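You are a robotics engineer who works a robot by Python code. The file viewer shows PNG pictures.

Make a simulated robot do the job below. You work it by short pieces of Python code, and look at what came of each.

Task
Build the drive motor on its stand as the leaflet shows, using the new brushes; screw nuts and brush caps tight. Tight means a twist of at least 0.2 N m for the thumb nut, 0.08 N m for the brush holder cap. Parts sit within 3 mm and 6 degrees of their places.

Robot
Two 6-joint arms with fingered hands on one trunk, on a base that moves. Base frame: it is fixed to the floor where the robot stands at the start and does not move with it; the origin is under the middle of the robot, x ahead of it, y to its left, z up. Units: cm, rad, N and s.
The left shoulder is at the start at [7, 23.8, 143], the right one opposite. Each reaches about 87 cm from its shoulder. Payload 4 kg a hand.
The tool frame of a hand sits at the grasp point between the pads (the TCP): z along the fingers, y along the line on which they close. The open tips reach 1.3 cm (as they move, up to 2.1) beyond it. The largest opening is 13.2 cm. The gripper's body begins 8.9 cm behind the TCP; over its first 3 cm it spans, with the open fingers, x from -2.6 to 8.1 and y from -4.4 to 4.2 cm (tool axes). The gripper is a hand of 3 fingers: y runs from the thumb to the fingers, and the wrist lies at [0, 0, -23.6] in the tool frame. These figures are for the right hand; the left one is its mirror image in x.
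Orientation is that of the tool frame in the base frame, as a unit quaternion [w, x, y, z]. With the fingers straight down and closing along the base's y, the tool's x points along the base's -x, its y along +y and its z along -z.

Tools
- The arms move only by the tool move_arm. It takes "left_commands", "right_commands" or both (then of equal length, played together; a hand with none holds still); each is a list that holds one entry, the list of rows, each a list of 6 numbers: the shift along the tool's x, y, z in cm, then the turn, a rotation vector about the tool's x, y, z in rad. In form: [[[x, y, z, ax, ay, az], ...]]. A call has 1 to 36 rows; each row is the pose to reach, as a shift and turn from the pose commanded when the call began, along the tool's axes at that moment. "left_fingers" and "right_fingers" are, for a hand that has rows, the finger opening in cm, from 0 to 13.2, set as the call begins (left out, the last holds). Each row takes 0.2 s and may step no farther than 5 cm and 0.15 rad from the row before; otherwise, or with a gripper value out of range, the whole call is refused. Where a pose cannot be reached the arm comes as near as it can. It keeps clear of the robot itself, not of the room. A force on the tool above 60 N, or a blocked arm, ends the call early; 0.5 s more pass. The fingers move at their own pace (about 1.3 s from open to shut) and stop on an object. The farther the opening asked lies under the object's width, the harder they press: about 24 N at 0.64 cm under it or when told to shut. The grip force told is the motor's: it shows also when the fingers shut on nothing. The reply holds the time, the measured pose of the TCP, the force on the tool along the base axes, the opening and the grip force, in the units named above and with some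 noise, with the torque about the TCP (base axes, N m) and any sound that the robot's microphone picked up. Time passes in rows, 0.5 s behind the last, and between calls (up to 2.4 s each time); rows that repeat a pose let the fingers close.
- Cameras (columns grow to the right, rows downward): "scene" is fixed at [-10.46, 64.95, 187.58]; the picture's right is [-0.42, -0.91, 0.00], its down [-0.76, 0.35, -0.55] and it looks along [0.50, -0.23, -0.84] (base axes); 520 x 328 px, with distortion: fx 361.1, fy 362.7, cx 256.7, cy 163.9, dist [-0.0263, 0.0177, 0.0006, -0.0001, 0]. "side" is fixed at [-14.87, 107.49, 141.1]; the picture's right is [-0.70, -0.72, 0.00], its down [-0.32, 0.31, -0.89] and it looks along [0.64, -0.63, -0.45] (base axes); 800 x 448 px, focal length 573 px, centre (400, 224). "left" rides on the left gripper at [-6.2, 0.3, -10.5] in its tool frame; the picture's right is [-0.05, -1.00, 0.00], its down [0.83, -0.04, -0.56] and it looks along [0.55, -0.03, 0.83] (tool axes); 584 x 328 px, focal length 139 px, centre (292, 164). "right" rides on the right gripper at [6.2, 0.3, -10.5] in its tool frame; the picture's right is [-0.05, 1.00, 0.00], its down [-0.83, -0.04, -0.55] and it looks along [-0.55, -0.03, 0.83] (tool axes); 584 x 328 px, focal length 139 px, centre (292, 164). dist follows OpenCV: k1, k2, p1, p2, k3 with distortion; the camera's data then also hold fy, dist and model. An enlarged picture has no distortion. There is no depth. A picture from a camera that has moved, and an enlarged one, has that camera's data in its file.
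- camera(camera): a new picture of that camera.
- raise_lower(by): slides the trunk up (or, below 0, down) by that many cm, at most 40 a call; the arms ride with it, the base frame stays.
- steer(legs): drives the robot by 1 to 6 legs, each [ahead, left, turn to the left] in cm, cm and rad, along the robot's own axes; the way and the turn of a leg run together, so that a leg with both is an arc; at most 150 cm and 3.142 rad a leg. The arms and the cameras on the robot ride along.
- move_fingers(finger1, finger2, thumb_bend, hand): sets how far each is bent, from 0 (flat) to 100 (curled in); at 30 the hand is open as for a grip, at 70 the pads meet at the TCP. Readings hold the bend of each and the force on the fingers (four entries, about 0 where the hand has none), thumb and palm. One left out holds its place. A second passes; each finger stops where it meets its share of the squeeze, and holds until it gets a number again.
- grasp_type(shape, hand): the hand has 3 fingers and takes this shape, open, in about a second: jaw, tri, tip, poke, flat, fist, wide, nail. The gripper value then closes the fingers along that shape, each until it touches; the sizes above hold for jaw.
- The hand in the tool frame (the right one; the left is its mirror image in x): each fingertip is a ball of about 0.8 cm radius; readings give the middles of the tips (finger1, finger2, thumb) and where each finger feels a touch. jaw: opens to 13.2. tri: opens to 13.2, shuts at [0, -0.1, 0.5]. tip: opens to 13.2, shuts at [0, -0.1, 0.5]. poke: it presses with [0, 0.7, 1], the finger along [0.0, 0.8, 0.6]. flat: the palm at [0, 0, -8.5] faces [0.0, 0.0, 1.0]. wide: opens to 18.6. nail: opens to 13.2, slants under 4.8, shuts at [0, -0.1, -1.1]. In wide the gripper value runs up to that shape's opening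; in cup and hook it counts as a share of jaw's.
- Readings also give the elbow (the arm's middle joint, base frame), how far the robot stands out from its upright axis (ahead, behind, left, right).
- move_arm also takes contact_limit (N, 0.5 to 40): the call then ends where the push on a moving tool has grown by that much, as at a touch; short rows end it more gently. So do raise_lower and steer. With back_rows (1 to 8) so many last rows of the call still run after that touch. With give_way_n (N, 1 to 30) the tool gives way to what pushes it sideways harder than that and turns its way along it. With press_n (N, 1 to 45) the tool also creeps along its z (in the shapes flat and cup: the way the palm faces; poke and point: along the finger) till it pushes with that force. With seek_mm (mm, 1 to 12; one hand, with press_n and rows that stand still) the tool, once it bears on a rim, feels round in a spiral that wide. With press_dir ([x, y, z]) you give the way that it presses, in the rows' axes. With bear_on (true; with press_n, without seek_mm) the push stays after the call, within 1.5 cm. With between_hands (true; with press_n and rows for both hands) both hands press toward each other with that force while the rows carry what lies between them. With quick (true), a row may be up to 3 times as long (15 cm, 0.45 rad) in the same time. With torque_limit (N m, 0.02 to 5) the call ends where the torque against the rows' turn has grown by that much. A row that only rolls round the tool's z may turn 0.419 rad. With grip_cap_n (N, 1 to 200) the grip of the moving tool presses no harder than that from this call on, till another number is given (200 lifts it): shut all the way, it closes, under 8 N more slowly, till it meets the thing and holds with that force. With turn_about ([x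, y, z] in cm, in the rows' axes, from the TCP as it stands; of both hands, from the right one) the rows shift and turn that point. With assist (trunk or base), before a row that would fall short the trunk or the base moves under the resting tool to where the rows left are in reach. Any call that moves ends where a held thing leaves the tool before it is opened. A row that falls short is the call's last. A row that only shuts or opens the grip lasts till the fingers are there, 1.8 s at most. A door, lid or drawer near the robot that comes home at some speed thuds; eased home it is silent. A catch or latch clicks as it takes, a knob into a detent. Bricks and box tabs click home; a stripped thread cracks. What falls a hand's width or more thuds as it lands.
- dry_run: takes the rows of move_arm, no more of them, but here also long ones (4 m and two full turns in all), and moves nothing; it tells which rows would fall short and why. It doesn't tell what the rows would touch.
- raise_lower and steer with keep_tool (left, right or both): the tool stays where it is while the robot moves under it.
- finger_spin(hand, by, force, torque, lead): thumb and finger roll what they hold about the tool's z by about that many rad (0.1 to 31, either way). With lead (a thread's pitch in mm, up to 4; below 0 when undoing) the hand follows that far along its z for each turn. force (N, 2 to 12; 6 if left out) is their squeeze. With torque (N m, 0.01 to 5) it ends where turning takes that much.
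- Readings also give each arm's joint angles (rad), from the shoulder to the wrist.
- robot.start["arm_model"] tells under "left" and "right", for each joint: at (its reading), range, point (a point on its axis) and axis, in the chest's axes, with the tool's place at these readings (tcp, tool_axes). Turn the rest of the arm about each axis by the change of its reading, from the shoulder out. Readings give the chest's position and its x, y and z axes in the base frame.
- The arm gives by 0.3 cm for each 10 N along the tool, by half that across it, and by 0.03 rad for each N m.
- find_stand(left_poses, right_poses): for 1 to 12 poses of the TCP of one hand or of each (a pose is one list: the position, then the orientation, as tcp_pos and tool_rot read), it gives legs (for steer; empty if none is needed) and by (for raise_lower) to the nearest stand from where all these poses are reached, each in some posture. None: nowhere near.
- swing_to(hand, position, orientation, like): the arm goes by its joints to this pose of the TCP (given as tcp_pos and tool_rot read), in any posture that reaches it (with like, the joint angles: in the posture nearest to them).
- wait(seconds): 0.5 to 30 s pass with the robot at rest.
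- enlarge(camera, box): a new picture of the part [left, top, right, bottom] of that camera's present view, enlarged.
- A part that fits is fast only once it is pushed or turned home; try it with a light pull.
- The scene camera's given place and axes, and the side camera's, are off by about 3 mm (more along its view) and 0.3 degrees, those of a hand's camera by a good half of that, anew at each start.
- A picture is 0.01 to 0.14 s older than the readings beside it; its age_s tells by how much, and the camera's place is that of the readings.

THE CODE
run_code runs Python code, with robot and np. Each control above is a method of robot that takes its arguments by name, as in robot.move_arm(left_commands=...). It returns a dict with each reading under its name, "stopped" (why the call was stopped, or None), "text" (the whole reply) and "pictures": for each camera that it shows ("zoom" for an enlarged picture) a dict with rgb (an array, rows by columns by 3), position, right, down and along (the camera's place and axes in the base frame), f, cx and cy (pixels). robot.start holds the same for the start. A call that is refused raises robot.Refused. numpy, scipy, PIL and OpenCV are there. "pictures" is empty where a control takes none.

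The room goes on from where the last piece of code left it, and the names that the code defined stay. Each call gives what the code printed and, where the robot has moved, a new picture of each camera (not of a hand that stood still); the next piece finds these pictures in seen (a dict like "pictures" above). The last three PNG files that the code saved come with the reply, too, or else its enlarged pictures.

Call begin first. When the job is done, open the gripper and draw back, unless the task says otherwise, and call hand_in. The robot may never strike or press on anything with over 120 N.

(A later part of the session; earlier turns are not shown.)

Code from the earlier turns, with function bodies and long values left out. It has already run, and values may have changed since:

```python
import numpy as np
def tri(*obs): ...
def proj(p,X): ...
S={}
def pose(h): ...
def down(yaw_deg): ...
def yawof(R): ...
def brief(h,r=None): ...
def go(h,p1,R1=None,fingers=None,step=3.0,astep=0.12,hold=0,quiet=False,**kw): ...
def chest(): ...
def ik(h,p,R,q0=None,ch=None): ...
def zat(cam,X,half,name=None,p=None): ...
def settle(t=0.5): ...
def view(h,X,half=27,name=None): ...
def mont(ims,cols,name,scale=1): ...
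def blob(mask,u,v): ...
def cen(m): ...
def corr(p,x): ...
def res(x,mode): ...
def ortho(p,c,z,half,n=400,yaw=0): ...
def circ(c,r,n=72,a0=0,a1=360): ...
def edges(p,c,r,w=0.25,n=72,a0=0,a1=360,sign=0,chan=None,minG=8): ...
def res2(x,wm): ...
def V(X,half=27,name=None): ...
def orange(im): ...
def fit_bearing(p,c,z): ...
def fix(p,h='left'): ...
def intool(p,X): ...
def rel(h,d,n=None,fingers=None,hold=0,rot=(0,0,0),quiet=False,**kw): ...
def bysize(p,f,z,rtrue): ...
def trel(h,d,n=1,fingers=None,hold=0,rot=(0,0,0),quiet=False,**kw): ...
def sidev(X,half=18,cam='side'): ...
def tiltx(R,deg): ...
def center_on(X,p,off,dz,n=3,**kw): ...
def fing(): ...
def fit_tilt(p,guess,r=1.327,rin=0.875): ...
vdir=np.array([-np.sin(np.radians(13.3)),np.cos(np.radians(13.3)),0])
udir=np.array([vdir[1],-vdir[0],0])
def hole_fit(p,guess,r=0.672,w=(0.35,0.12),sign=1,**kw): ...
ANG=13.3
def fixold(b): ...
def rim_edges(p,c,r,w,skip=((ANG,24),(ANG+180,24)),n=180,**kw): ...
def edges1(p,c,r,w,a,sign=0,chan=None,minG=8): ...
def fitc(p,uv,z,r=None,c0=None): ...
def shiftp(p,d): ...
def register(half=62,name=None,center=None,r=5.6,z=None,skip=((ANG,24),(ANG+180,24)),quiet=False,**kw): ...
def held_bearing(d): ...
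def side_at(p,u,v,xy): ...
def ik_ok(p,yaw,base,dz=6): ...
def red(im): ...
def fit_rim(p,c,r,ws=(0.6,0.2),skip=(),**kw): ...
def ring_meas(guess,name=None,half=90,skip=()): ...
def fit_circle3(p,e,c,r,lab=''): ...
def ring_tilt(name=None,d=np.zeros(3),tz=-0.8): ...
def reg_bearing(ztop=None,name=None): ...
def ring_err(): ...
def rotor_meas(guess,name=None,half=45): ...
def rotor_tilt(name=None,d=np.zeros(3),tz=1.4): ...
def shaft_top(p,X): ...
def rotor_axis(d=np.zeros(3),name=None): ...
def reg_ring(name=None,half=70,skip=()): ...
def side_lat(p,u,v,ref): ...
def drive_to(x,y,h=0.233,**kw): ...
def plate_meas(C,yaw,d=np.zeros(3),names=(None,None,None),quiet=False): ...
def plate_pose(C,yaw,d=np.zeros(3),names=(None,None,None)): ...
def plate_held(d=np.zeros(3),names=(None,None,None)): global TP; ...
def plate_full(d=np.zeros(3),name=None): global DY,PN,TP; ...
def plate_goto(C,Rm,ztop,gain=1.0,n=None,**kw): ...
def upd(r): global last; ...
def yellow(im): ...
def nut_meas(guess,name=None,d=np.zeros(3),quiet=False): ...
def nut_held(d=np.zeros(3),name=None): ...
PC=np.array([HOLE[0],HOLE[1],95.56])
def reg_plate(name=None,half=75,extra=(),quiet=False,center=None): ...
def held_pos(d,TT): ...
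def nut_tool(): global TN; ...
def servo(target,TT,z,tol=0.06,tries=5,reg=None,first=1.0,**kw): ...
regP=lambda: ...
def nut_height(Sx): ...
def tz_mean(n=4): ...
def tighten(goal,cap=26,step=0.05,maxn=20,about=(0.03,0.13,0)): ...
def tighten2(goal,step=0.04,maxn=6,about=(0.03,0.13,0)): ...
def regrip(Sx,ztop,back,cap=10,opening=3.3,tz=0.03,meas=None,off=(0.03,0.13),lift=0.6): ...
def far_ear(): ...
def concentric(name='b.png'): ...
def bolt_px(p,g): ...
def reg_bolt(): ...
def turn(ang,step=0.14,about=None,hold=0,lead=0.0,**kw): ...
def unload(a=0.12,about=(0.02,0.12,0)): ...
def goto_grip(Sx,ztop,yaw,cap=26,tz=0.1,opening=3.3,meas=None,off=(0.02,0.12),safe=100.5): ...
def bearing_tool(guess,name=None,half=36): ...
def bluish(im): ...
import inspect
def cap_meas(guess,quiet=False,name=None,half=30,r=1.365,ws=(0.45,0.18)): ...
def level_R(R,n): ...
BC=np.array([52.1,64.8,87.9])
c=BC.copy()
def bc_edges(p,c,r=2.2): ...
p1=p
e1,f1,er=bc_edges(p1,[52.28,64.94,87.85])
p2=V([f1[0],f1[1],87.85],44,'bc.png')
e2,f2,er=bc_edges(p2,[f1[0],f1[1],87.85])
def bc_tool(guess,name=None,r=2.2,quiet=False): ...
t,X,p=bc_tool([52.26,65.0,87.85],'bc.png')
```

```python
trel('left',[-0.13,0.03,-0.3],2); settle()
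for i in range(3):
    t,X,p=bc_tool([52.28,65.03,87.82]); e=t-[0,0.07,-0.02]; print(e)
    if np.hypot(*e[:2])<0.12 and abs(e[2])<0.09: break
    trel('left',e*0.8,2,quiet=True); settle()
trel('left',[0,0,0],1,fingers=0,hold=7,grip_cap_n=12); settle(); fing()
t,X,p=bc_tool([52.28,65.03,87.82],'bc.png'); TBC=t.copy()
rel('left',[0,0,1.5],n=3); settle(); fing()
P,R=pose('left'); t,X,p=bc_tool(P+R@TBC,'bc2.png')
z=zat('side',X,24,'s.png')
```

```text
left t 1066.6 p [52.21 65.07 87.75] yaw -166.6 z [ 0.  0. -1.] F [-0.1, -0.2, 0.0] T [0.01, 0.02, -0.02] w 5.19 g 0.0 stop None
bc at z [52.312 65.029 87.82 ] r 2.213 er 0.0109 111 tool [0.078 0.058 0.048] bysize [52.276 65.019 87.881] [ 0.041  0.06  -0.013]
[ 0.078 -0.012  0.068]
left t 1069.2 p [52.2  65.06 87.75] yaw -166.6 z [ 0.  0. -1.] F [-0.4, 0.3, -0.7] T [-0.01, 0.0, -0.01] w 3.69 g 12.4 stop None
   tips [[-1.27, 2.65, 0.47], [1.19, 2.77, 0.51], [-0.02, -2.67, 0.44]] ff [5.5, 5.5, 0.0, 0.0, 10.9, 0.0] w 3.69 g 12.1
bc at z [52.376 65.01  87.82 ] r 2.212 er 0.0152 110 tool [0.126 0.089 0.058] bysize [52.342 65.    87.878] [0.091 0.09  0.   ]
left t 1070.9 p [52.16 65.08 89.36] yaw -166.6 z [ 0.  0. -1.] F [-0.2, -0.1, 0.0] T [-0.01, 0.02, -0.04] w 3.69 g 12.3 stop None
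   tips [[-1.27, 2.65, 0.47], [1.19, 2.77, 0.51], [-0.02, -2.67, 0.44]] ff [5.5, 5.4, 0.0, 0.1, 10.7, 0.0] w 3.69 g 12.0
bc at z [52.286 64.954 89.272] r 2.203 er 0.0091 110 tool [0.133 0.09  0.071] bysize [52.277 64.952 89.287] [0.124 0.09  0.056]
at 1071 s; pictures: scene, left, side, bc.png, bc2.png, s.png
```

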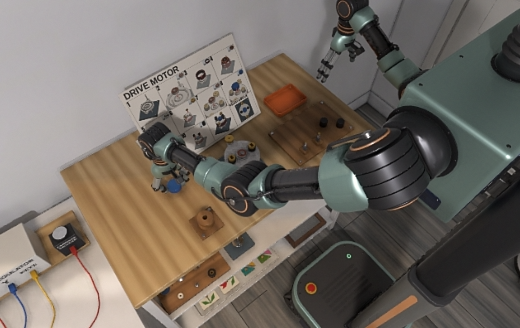

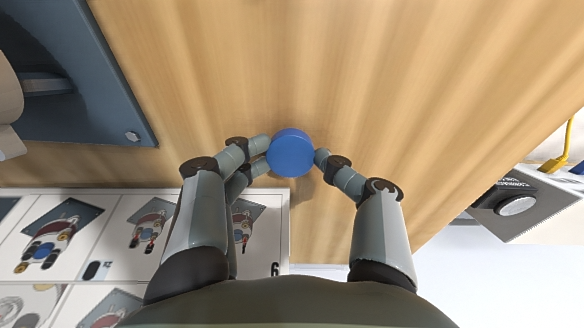

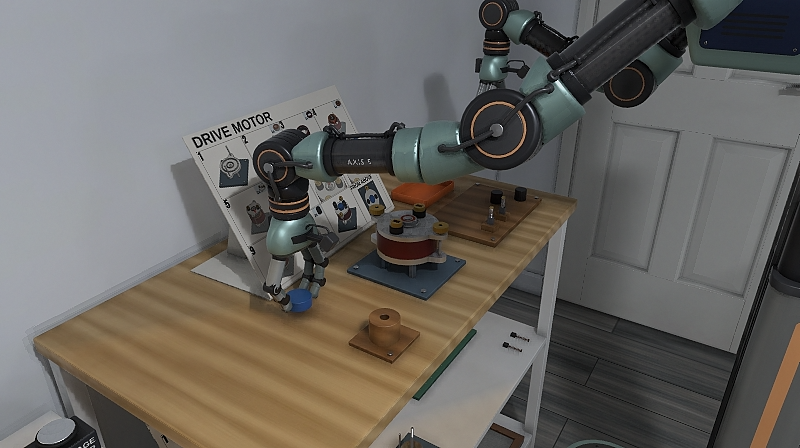

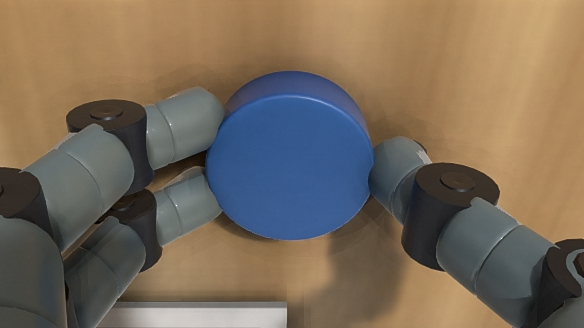

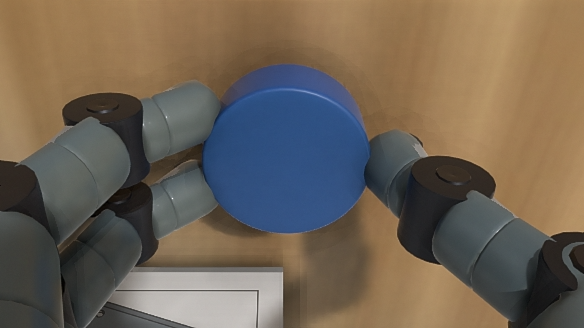

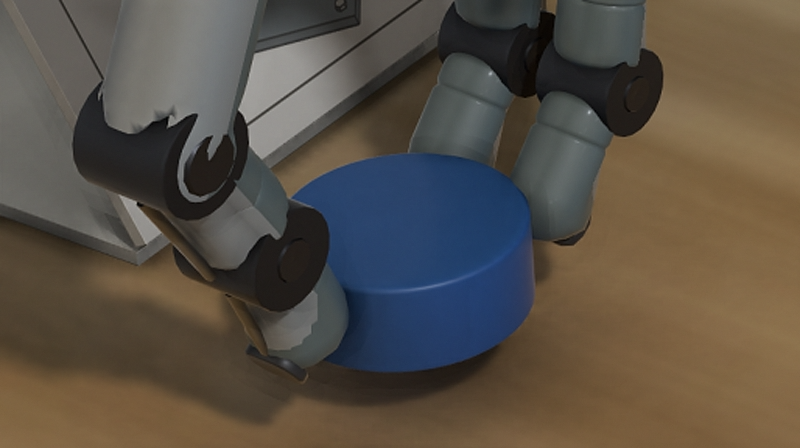

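```python
TBC=np.array([0.12,0.09,0.06])
go('left',[50.5,63.0,100.7],down(-166.7),step=2.0,quiet=True)
go('left',[49.7,42.3,100.7],down(-76.7),step=1.6,astep=0.11); settle(); fing(); print(S['left_joint angles'])
P,R=pose('left'); t,X,p=bc_tool(P+R@TBC,'bc2.png')
d=reg_plate('rp.png')
```

```text
left t 1077.0 p [ 49.63  42.36 100.64] yaw -77.2 z [ 0.  0. -1.] F [-0.1, -0.4, 0.0] T [-0.04, -0.01, -0.01] w 3.66 g 12.6 stop None
   tips [[-1.18, 2.64, 0.54], [1.22, 2.59, 0.45], [-0.02, -2.67, 0.44]] ff [5.4, 5.8, 0.0, 0.0, 10.6, 0.0] w 3.66 g 11.5
[0.319, -0.099, 0.0, 1.698, -0.103, -2.014, -0.021]
bc at z [ 49.693  42.554 100.58 ] r 2.202 er 0.0045 110 tool [0.214 0.066 0.126] bysize [ 49.695  42.548 100.591] [0.207 0.066 0.115]
  regPlate shift [ 0.121  0.015 -0.011] r 5.604 er 0.0041 58
at 1078 s; pictures: scene, left, side, bc2.png, rp.png
```

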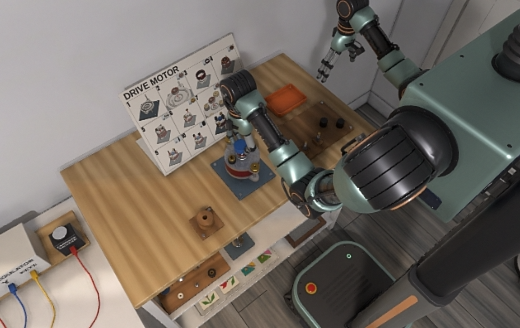

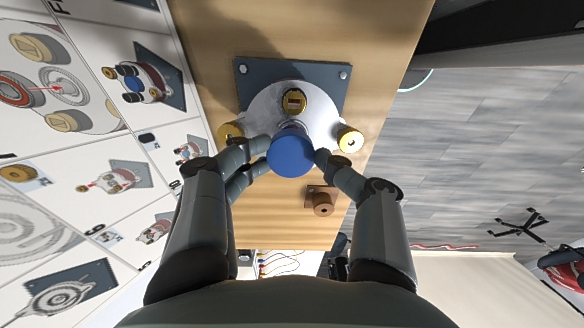

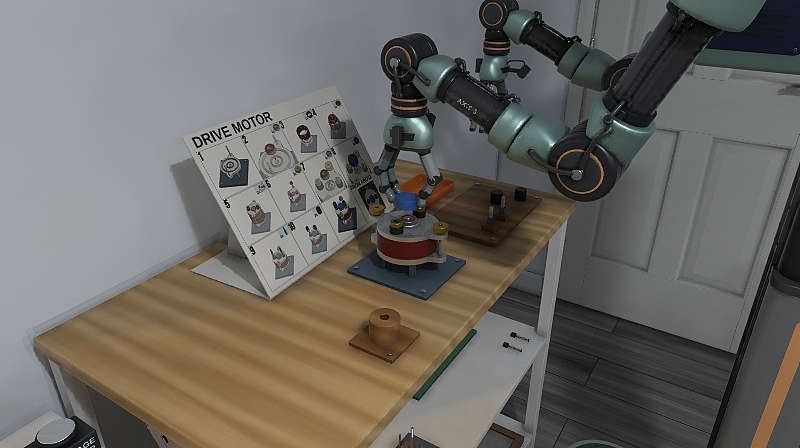

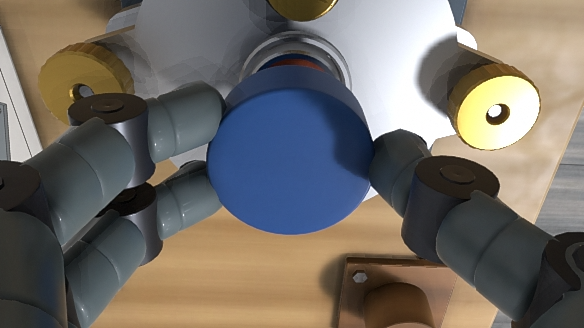

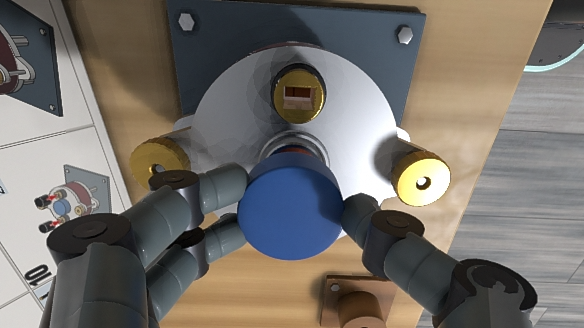

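```python
def bc_bottom(p,top,h=1.62,r=2.2):
    c=np.array(top,float)-[0,0,h]; v=p['position']-c; a=np.degrees(np.arctan2(v[1],v[0]))
    for w in (0.35,0.12):
        e=edges(p,c,r,w,n=40,a0=a-50,a1=a+50,sign=-1,chan=bluish); f,er=fitc(p,e,c[2],r=r,c0=c); c[:2]=f[:2]
    return c,er,len(e)
e,f,er=bc_edges(p2,[52.26,65.01,87.82]); Xt=bysize(p2,f,87.82,2.2); cb,er,n=bc_bottom(p2,Xt); print('table',Xt,cb,er,n,'tool diff',p2['R'].T@(cb-Xt))
e,f,er=bc_edges(p,X); Xt=bysize(p,f,X[2],2.2); cb,er,n=bc_bottom(p,Xt); print('held',Xt,cb,er,n,'tool diff',p['R'].T@(cb-Xt),'bottom in tool',intool(p,cb))
z=zat('side',[49.8,42.3,98],28,'s.png')
```

```text
table [52.329 65.032 87.715] [52.332 65.038 86.095] 0.004615856255880679 40 tool diff [ 0.004 -0.003  1.62 ]
held [ 49.696  42.547 100.592] [49.71  42.5   98.972] 0.01080868185945083 40 tool diff [-0.046  0.001  1.62 ] bottom in tool [0.16  0.068 1.734]
at 1078 s; pictures: s.png
```

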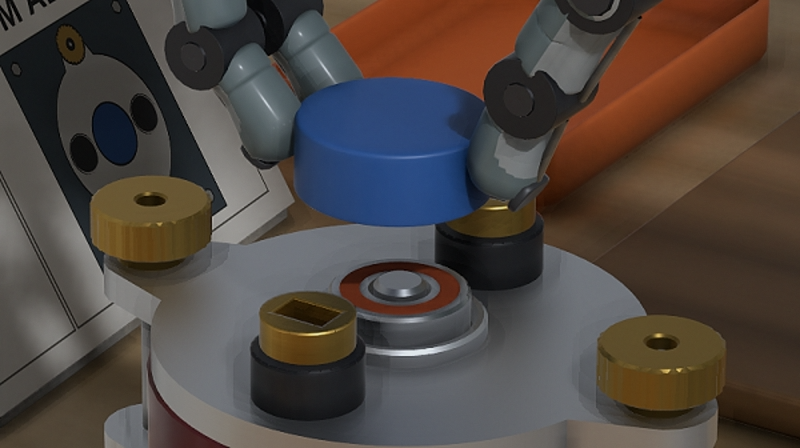

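```python
TBB=np.array([0.165,0.068,1.73])
e=servo(PC,TBB,98.2,tol=0.08,tries=4,reg=lambda:reg_plate(quiet=True),contact_limit=4)
e=servo(PC,TBB,96.25,tol=0.05,tries=6,reg=lambda:reg_plate(quiet=True),contact_limit=4)
P,R=pose('left'); t,X,p=bc_tool(P+R@[0.2,0.07,0.11],'bc2.png'); d=reg_plate(); print(X+d-PC); brief('left')
z=zat('side',[49.8,42.3,97],24,'s.png')
```

```text
servo err [-0.05  -0.241 -0.764]
  servo err [ 0.04  -0.043 -0.085]
  servo err [ 0.04  -0.042 -2.034]
  servo err [0.061 0.056 0.01 ]
  servo err [-0.058  0.046 -0.   ]
  servo err [-0.077 -0.019  0.013]
  servo err [ 0.034 -0.025  0.009]
bc at z [49.661 42.293 97.83 ] r 2.2 er 0.0132 110 tool [0.248 0.073 0.145] bysize [49.661 42.294 97.83 ] [0.248 0.073 0.146]
  regPlate shift [ 0.071  0.093 -0.002] r 5.601 er 0.005 66
[-0.048  0.106  2.268]
left t 1084.4 p [49.58 42.05 97.94] yaw -77.2 z [ 0.  0. -1.] F [-0.2, 0.8, 0.2] T [0.01, 0.0, -0.01] w 3.66 g 12.2 stop None
at 1084 s; pictures: scene, left, side, bc2.png, s.png
```

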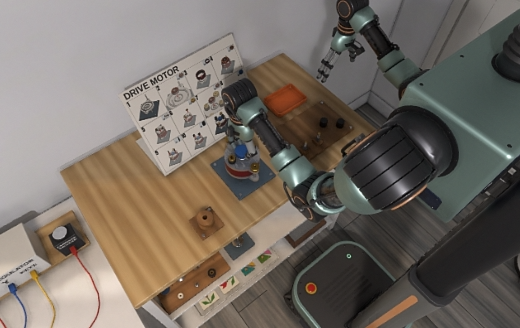

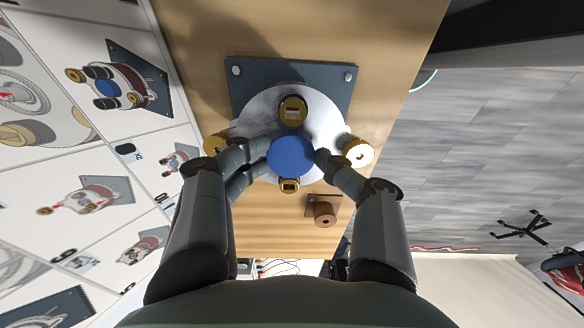

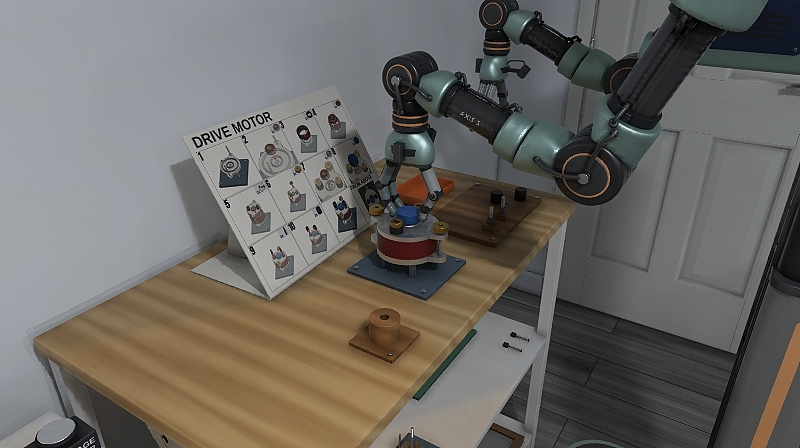

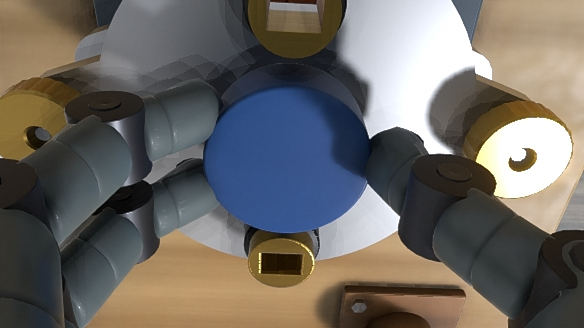

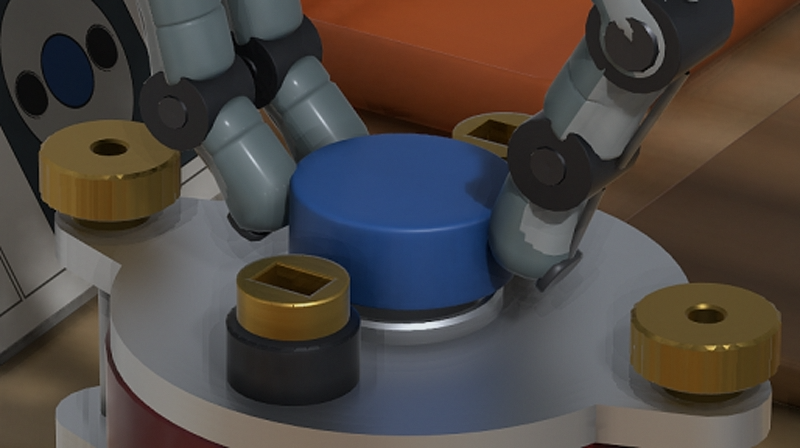

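```python
r=rel('left',[0.01,-0.05,-0.9],n=9,contact_limit=4); settle(); fing()
P,R=pose('left'); t,X,p=bc_tool(P+R@[0.2,0.07,0.11],'bc2.png'); d=reg_plate(); print(X+d-PC); brief('left')
z=zat('side',[49.8,42.3,97],24,'s.png')
```

```text
left t 1086.7 p [49.72 42.14 97.05] yaw -77.2 z [ 0.002 -0.001 -1.   ] F [0.7, 1.0, 1.2] T [-0.03, -0.01, -0.04] w 3.66 g 12.3 stop None
   tips [[-1.18, 2.64, 0.54], [1.22, 2.59, 0.45], [-0.02, -2.67, 0.44]] ff [5.6, 6.3, 0.0, 0.1, 10.5, 0.1] w 3.66 g 11.8
bc at z [49.674 42.378 96.94 ] r 2.219 er 0.014 110 tool [0.288 0.074 0.188] bysize [49.688 42.325 97.029] [0.232 0.076 0.098]
  regPlate shift [0.036 0.026 0.009] r 5.596 er 0.0062 64
[-0.07   0.125  1.389]
left t 1087.2 p [49.71 42.14 97.05] yaw -77.2 z [ 0.  0. -1.] F [0.6, 1.4, 1.8] T [0.01, 0.0, -0.01] w 3.66 g 11.8 stop None
at 1087 s; pictures: scene, left, side, bc2.png, s.png
```

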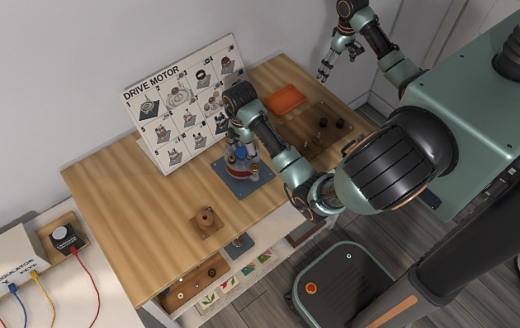

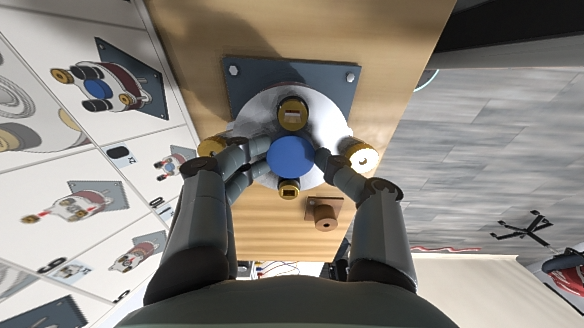

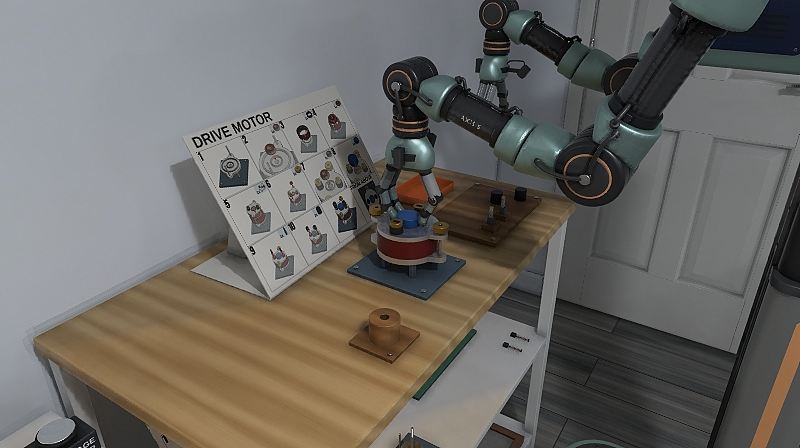

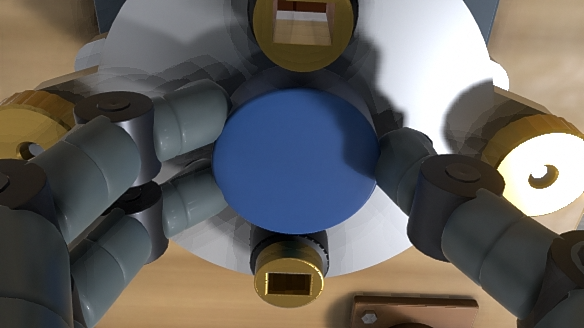

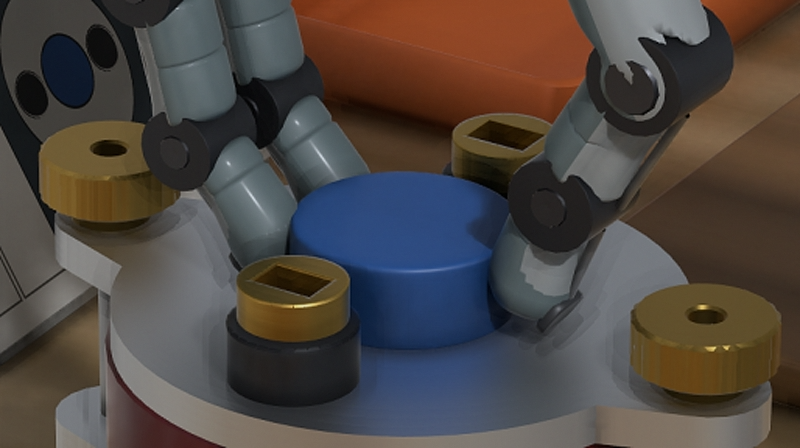

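```python
trel('left',[0,0,-0.05],1,fingers=4.7,hold=4); settle()
rel('left',[0,0,2.6],n=4,quiet=True); settle()
t,X,p=bc_tool([49.7,42.3,97.1],'bc2.png'); d=reg_plate(); print(X+d-PC)
z0=zat('side',[49.8,42.3,96.5],16,'s0.png')
trel('left',[0,0,0],1,fingers=0.3,hold=6,quiet=True); settle()
d=reg_plate(quiet=True); P,R=pose('left'); a=R.T@(PC-d+[0,0,1.6]-P); print('cap top in tool',a)
trel('left',[a[0],a[1]-0.2,a[2]-1.9],2,quiet=True); settle()
rel('left',[0,0,-1.0],n=7,contact_limit=3); fing()
r=trel('left',[0,0,0],1,hold=10,press_n=20); fing(); print([l for l in r['text'].split('\n') if 'sound' in l.lower() or 'heard' in l.lower() or 'click' in l.lower()])
z=zat('side',[49.8,42.3,96.5],16,'s.png')
```

```text
left t 1088.9 p [49.69 42.1  97.06] yaw -77.2 z [ 0.  0. -1.] F [0.2, -0.2, -0.1] T [0.0, 0.02, 0.01] w 4.67 g 0.1 stop None
bc at z [49.499 42.303 97.1  ] r 2.192 er 0.008 110 tool [0.235 0.033 2.693] bysize [49.494 42.325 97.055] [0.257 0.032 2.738]
  regPlate shift [ 0.214  0.002 -0.001] r 5.601 er 0.0048 61
[-0.067  0.025  1.539]
cap top in tool [0.146 0.106 2.626]
left t 1097.8 p [49.45 42.08 98.57] yaw -77.2 z [ 0.  0. -1.] F [0.1, -0.4, -0.1] T [0.0, 0.02, 0.02] w 0.35 g 0.1 stop stopped in row 6 (left hand): the force on the tool changed by as much as was asked; the commanded pose now lies on the row's line, as far along as the tool got
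   tips [[-1.14, 0.96, 0.54], [1.15, 0.96, 0.45], [0.01, -1.02, 0.39]] ff [0.1, 0.2, 0.1, 0.0, 0.0, 0.0] w 0.35 g 0.1
   >> heard: snap
left t 1100.3 p [49.6  42.23 98.23] yaw -77.1 z [ 0.009  0.005 -1.   ] F [0.4, -0.1, 18.7] T [0.0, 0.03, -0.02] w 0.4 g 4.9 stop None
   tips [[-1.19, 0.49, 0.31], [1.13, 0.39, 0.42], [0.0, -0.55, 0.07]] ff [5.1, 7.5, 0.1, 0.1, 11.1, 0.0] w 0.4 g 4.9
['heard: snap']
at 1100 s; pictures: scene, left, side, bc2.png, s0.png, s.png
```

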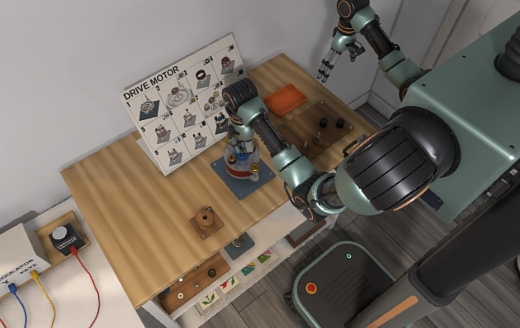

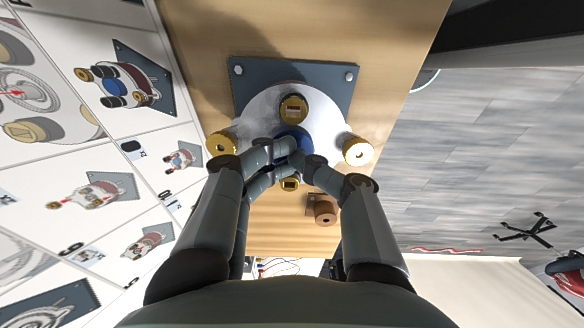

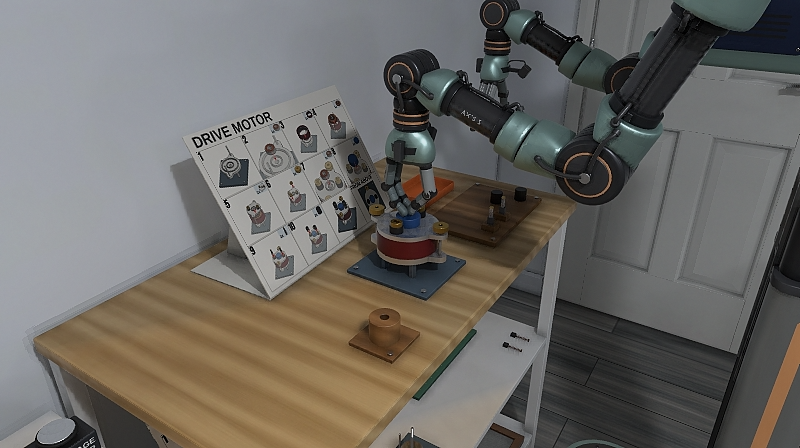

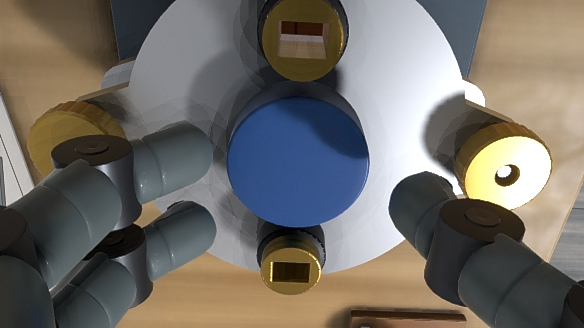

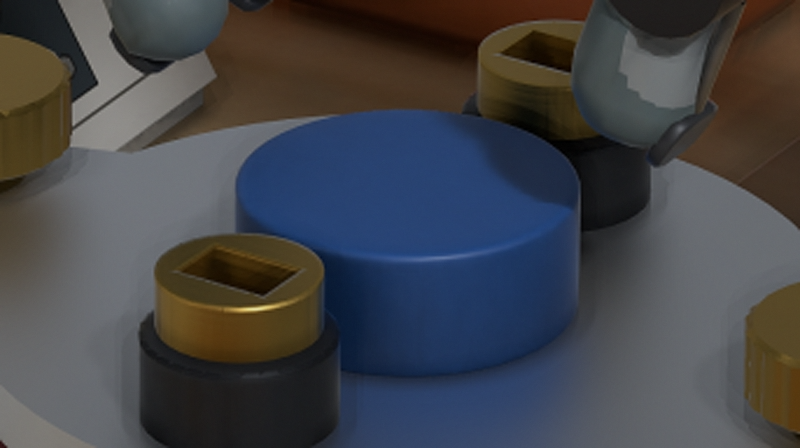

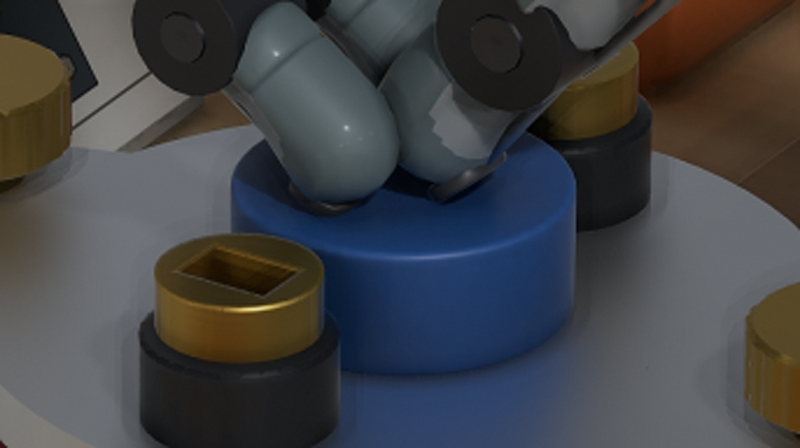

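```python
rel('left',[0,0,2.0],n=4,quiet=True); trel('left',[0,0,0],1,fingers=6.5,hold=5); settle()
t,X,p=bc_tool([49.65,42.3,97.1]); d=reg_plate(); print(X+d-PC)
HA=PC-3.8*np.array([*vdir[:2],0])+[0,0,2.1]; HB=PC+3.8*np.array([*vdir[:2],0])+[0,0,2.1]
pa=shiftp(V(HA-d,18,'ha.png'),d); pb=shiftp(V(HB-d,14,'hb.png'),d)
for H,pp in ((HA,pa),(HB,pb)):
    f,er,n=fit_rim(pp,H-[0,0,0.05],1.03,ws=(0.3,0.12),sign=-1,chan=yellow,minG=10); print(f,er,n,(f[:2]-PC[:2])@udir[:2],(f[:2]-PC[:2])@vdir[:2])
mont([ortho(pa,HA,HA[2],1.5,450,ANG),ortho(pb,HB,HB[2],1.5,450,ANG)],2,'o.png')
```

```text
left t 1103.6 p [49.41 42.1  98.73] yaw -77.2 z [ 0.  0. -1.] F [0.0, 0.1, -0.4] T [0.01, -0.01, 0.01] w 6.38 g 0.0 stop None
bc at z [49.629 42.305 97.1  ] r 2.198 er 0.0089 110 tool [0.178 0.227 1.678] bysize [49.627 42.312 97.087] [0.184 0.227 1.691]
  regPlate shift [ 0.128  0.039 -0.004] r 5.601 er 0.0053 76
[-0.023  0.064  1.536]
[50.638 38.562  1.051] 0.0028068079486089914 113 -0.020587408483727018 -3.8151953119330635
[48.925 45.889  1.047] 0.0047311344869196414 96 -0.0019904357257998473 3.7085253310923054
at 1104 s; pictures: scene, left, side, ha.png, hb.png, o.png
```

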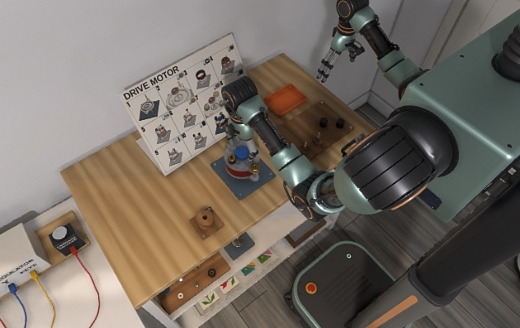

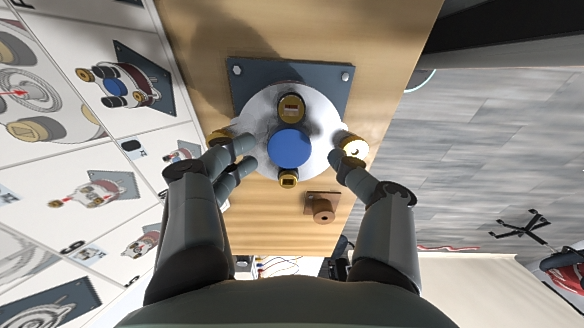

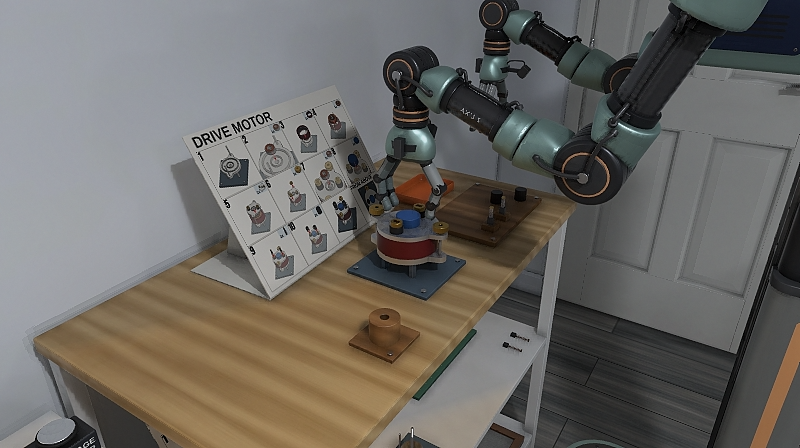

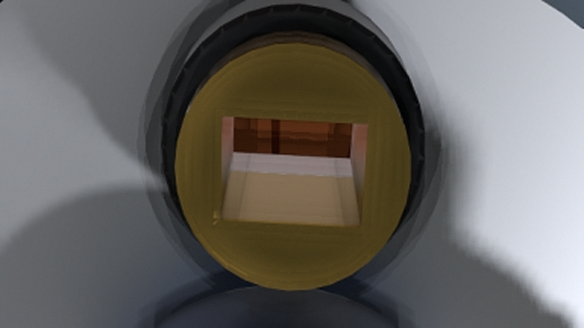

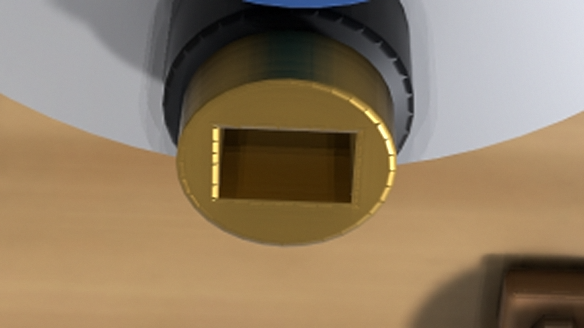

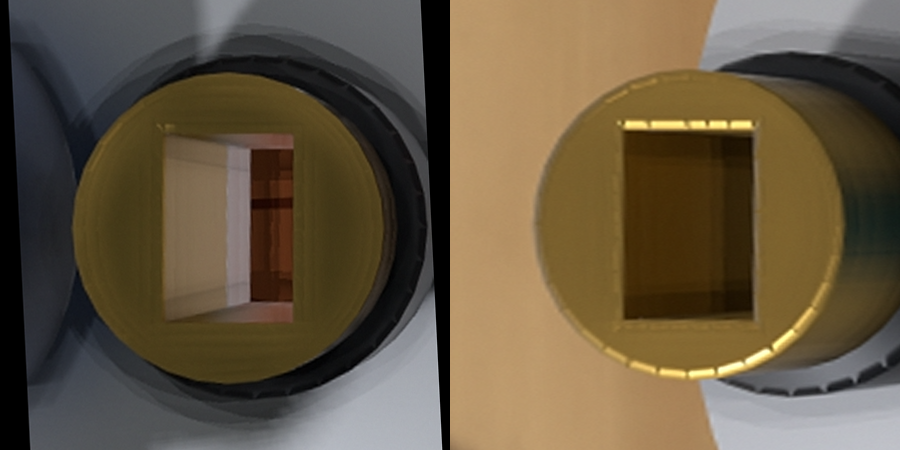

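```python
br1=np.array([47.7,20.2,92.4]); br2=np.array([49.08,14.4,92.45])
for (bu,bv) in [(7,-18),(7,-20),(5,-18),(5,-20),(3,-19)]:
    b=bu*udir+bv*vdir
    for dz in (0,6):
        out=[ik_ok(pp,-166.7,(b[0],b[1],0.233),dz) for pp in [br2-[0,0,2.5],br2+[0,0,9],br1-[0,0,2.5],br1+[0,0,9.5],HA+[0,0,4.5],HB+[0,0,4.5],HB+[0,0,1]]]
        print(bu,bv,dz,[None if q is None else (round(q[1],2),round(q[3],2),round(q[5],2)) for q in out])
print(robot.start['arm_model']['left'][5]['range'] if isinstance(robot.start['arm_model']['left'],list) else robot.start['arm_model']['left'].keys())
```

```text
7 -18 0 [(np.float64(-0.09), np.float64(1.66), np.float64(-1.73)), None, (np.float64(0.1), np.float64(1.66), np.float64(-1.73)), None, (np.float64(0.56), np.float64(1.46), np.float64(-1.87)), (np.float64(0.68), np.float64(1.26), np.float64(-1.77)), (np.float64(0.64), np.float64(1.19), np.float64(-1.69))]
7 -18 6 [(np.float64(-0.07), np.float64(1.47), np.float64(-1.54)), (np.float64(-0.1), np.float64(1.81), np.float64(-1.9)), (np.float64(0.08), np.float64(1.47), np.float64(-1.54)), (np.float64(0.12), np.float64(1.82), np.float64(-1.91)), (np.float64(0.5), np.float64(1.33), np.float64(-1.72)), (np.float64(0.61), np.float64(1.12), np.float64(-1.63)), (np.float64(0.57), np.float64(1.01), np.float64(-1.53))]
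7 -20 0 [(np.float64(-0.03), np.float64(1.67), np.float64(-1.74)), None, (np.float64(0.16), np.float64(1.65), np.float64(-1.72)), None, (np.float64(0.59), np.float64(1.41), np.float64(-1.84)), (np.float64(0.7), np.float64(1.2), np.float64(-1.75)), (np.float64(0.66), np.float64(1.12), np.float64(-1.66))]
7 -20 6 [(np.float64(-0.02), np.float64(1.47), np.float64(-1.55)), (np.float64(-0.03), np.float64(1.81), np.float64(-1.91)), (np.float64(0.13), np.float64(1.46), np.float64(-1.53)), (np.float64(0.19), np.float64(1.81), np.float64(-1.9)), (np.float64(0.53), np.float64(1.28), np.float64(-1.69)), (np.float64(0.64), np.float64(1.05), np.float64(-1.6)), (np.float64(0.6), np.float64(0.93), np.float64(-1.5))]
5 -18 0 [(np.float64(-0.08), np.float64(1.59), np.float64(-1.72)), None, (np.float64(0.09), np.float64(1.59), np.float64(-1.72)), None, (np.float64(0.51), np.float64(1.36), np.float64(-1.85)), (np.float64(0.63), np.float64(1.16), np.float64(-1.76)), (np.float64(0.6), np.float64(1.08), np.float64(-1.67))]
5 -18 6 [(np.float64(-0.07), np.float64(1.39), np.float64(-1.53)), (np.float64(-0.09), np.float64(1.73), np.float64(-1.89)), (np.float64(0.08), np.float64(1.39), np.float64(-1.53)), (np.float64(0.11), np.float64(1.74), np.float64(-1.9)), (np.float64(0.46), np.float64(1.23), np.float64(-1.7)), (np.float64(0.57), np.float64(1.0), np.float64(-1.61)), (np.float64(0.54), np.float64(0.88), np.float64(-1.5))]
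5 -20 0 [(np.float64(-0.02), np.float64(1.59), np.float64(-1.72)), None, (np.float64(0.15), np.float64(1.58), np.float64(-1.71)), None, (np.float64(0.55), np.float64(1.32), np.float64(-1.83)), (np.float64(0.65), np.float64(1.09), np.float64(-1.73)), (np.float64(0.62), np.float64(1.0), np.float64(-1.64))]
5 -20 6 [(np.float64(-0.02), np.float64(1.39), np.float64(-1.53)), (np.float64(-0.03), np.float64(1.74), np.float64(-1.89)), (np.float64(0.13), np.float64(1.38), np.float64(-1.52)), (np.float64(0.17), np.float64(1.73), np.float64(-1.89)), (np.float64(0.5), np.float64(1.18), np.float64(-1.68)), (np.float64(0.59), np.float64(0.92), np.float64(-1.58)), (np.float64(0.56), np.float64(0.78), np.float64(-1.47))]
3 -19 0 [(np.float64(-0.05), np.float64(1.51), np.float64(-1.71)), None, (np.float64(0.11), np.float64(1.5), np.float64(-1.7)), None, (np.float64(0.49), np.float64(1.24), np.float64(-1.82)), (np.float64(0.6), np.float64(1.0), np.float64(-1.72)), (np.float64(0.57), np.float64(0.91), np.float64(-1.63))]
3 -19 6 [(np.float64(-0.04), np.float64(1.31), np.float64(-1.51)), (np.float64(-0.06), np.float64(1.66), np.float64(-1.88)), (np.float64(0.1), np.float64(1.3), np.float64(-1.51)), (np.float64(0.13), np.float64(1.66), np.float64(-1.88)), (np.float64(0.45), np.float64(1.09), np.float64(-1.66)), (np.float64(0.55), np.float64(0.82), np.float64(-1.55)), (np.float64(0.51), np.float64(0.66), np.float64(-1.43))]
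dict_keys(['at', 'range', 'point', 'axis', 'slides', 'tcp', 'tool_axes'])
at 1104 s; pictures: none, as the robot has not moved
```

```python
r=upd(robot.raise_lower(by=6)); print(r['stopped']); brief('left')
BRP=6*udir-19*vdir; drive_to(BRP[0],BRP[1]); settle(); brief('left')
go('left',[47.7,20.2,99.0],down(-166.7),fingers=3.0,step=1.5); settle(); print(S['left_joint angles'])
p=V(br1-[0,0,2],36,'a.png'); z=zat('side',br1-[0,0,2.3],16,'s.png'); z=zat('side',br2-[0,0,2.3],16,'s2.png')
```

```text
None
left t 1105.5 p [ 49.49  42.27 104.67] yaw -77.2 z [ 0.  0. -1.] F [-0.4, 0.0, 0.6] T [-0.01, -0.02, 0.01] w 6.38 g 0.0 stop None
base [10.53, -17.15, 0.238] None
left t 1108.5 p [ 53.85  14.76 104.8 ] yaw -76.8 z [ 0.002 -0.001 -1.   ] F [0.7, -0.9, -0.1] T [-0.03, 0.01, 0.01] w 6.38 g 0.0 stop None
left t 1111.9 p [47.8  20.31 98.97] yaw -166.8 z [ 0.    -0.002 -1.   ] F [0.3, -0.7, 0.8] T [0.05, 0.04, 0.01] w 2.97 g 0.0 stop None
[0.11, 0.117, 0.0, 1.719, 0.12, -1.827, -1.562]
at 1112 s; pictures: scene, right, left, side, a.png, s.png, s2.png
```

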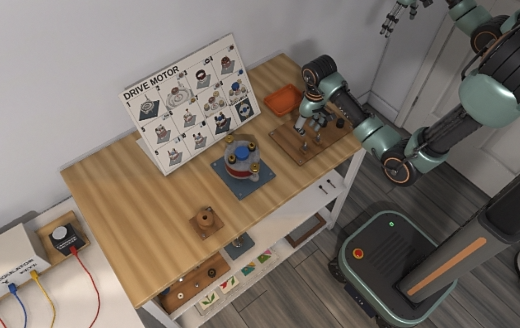

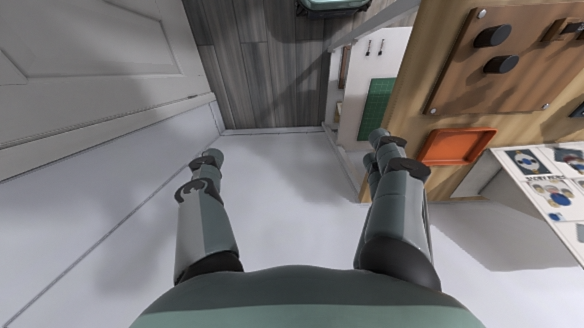

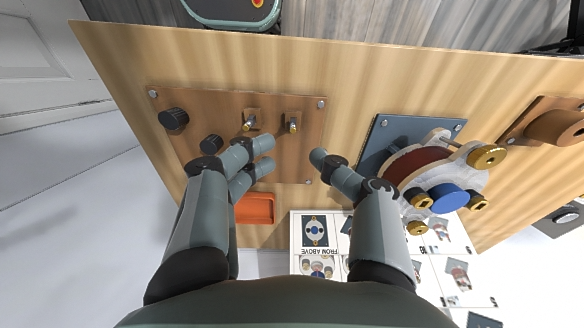

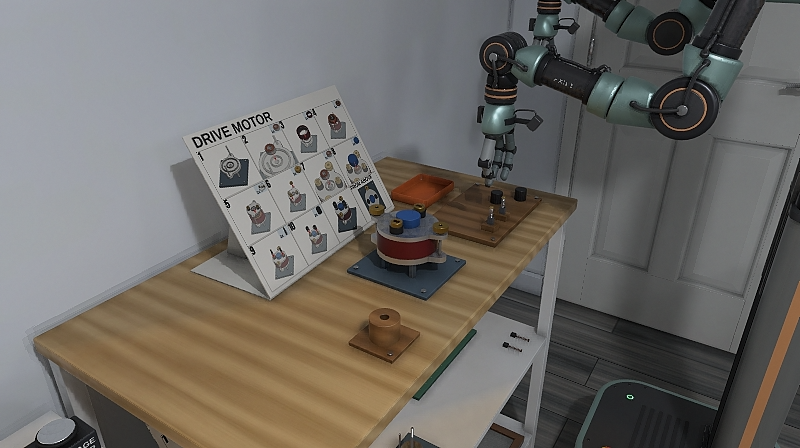

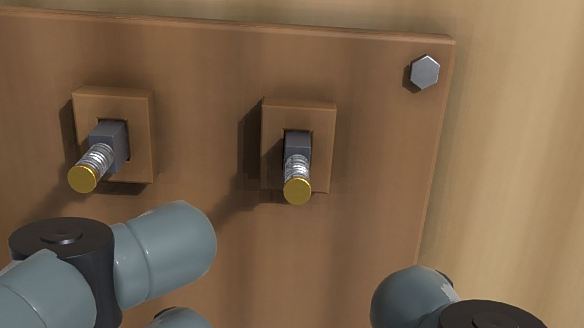

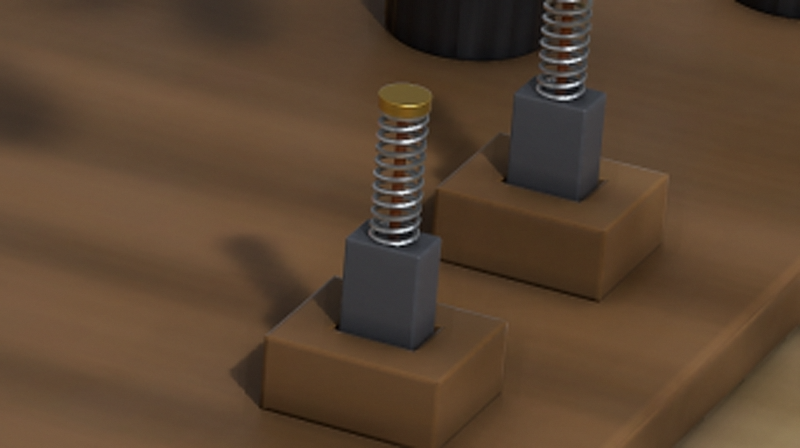

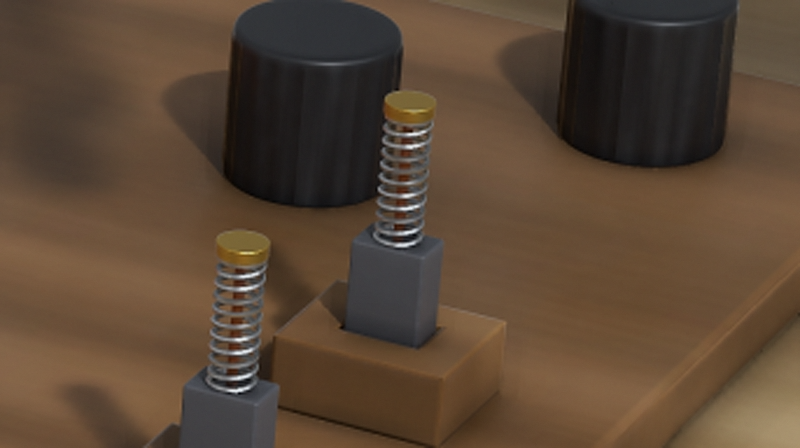

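```python
def disc_meas(guess,name=None,half=12,quiet=False,r=0.39,p=None):
    g=np.array(guess,float)
    if p is None: p=V(g,half,name)
    f,er,n=fit_rim(p,g,r,ws=(0.3,0.1),sign=-1,chan=yellow,minG=10)
    X=np.array([f[0],f[1],g[2]])
    if not quiet: print('disc',f,'er',round(er,4),n,'tool',intool(p,X))
    return intool(p,X),X,p,f
t,X1,pd1,f=disc_meas([47.7,20.2,92.35],'a.png')
Rk=down(-166.7)
go('left',np.array([X1[0],X1[1],93.0])-Rk@[0,0.12,0],Rk,fingers=2.4,step=1.5); settle()
t,X2,pd2,f=disc_meas(X1,'b.png',half=16)
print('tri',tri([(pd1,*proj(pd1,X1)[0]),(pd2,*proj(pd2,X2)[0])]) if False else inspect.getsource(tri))
p=V(X2-[0,0,2.4],24,'c.png')
```

```text
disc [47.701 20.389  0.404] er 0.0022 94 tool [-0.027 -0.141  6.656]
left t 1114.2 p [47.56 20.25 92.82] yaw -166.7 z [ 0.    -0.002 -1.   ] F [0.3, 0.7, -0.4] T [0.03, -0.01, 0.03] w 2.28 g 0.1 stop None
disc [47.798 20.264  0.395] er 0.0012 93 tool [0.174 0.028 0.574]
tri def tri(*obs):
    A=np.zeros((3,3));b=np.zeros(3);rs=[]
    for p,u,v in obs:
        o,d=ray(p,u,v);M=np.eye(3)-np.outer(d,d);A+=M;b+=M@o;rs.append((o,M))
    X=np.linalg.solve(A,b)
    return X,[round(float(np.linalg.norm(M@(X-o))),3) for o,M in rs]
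at 1115 s; pictures: scene, left, side, a.png, b.png, c.png
```

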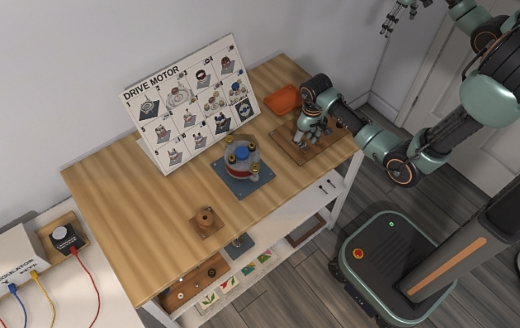

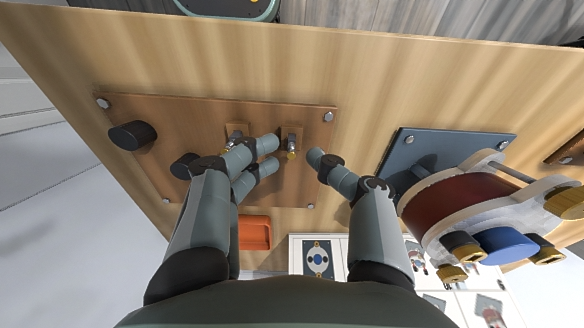

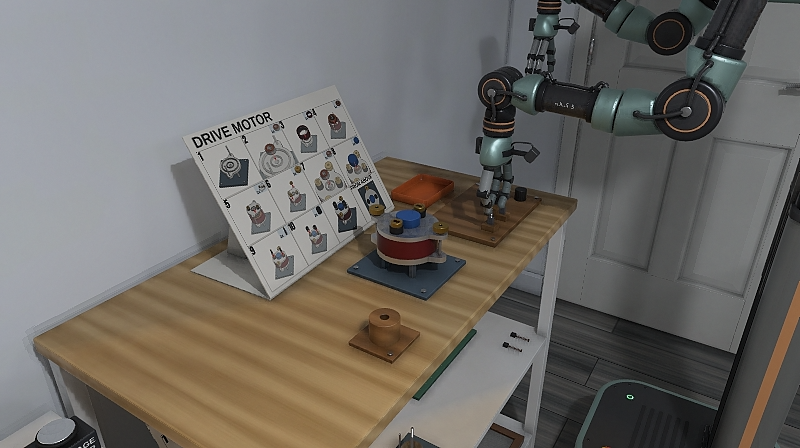

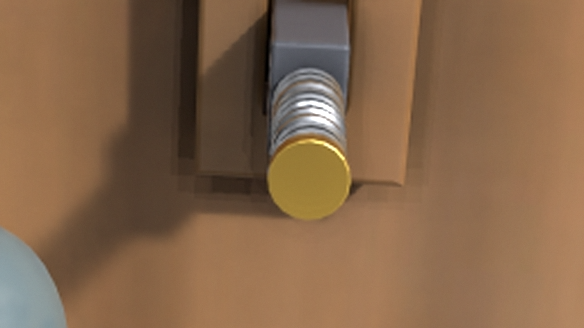

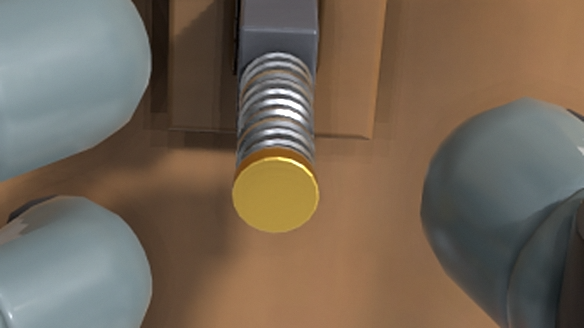

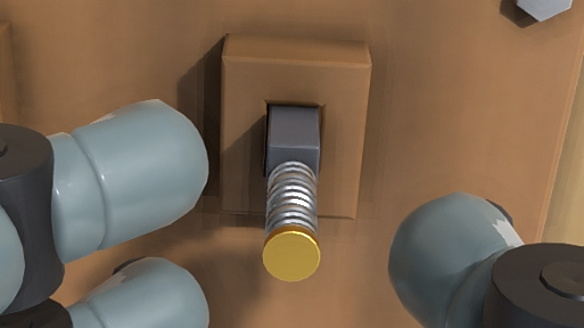

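```python
trel('left',[0.15,-0.09,2.6],6,contact_limit=3); settle()
t,X3,pd3,f=disc_meas([47.78,20.28,92.35],'b.png',half=20)
p=V(X3-[0,0,2.0],32,'c.png'); z=zat('side',X3-[0,0,2.3],16,'s.png'); fing()
```

```text
left t 1116.3 p [47.74 20.47 90.33] yaw -166.7 z [ 0.  0. -1.] F [-0.8, -0.3, 0.6] T [-0.01, -0.01, 0.0] w 2.28 g 0.0 stop None
disc [47.642 20.329  0.402] er 0.0033 94 tool [-0.215  0.099 -1.89 ]
   tips [[-1.24, 1.93, 0.52], [1.22, 1.96, 0.57], [-0.01, -2.12, 0.44]] ff [0.0, 0.0, 0.0, 0.0, 0.0, 0.0] w 2.28 g 0.2
at 1117 s; pictures: scene, left, side, b.png, c.png, s.png
```

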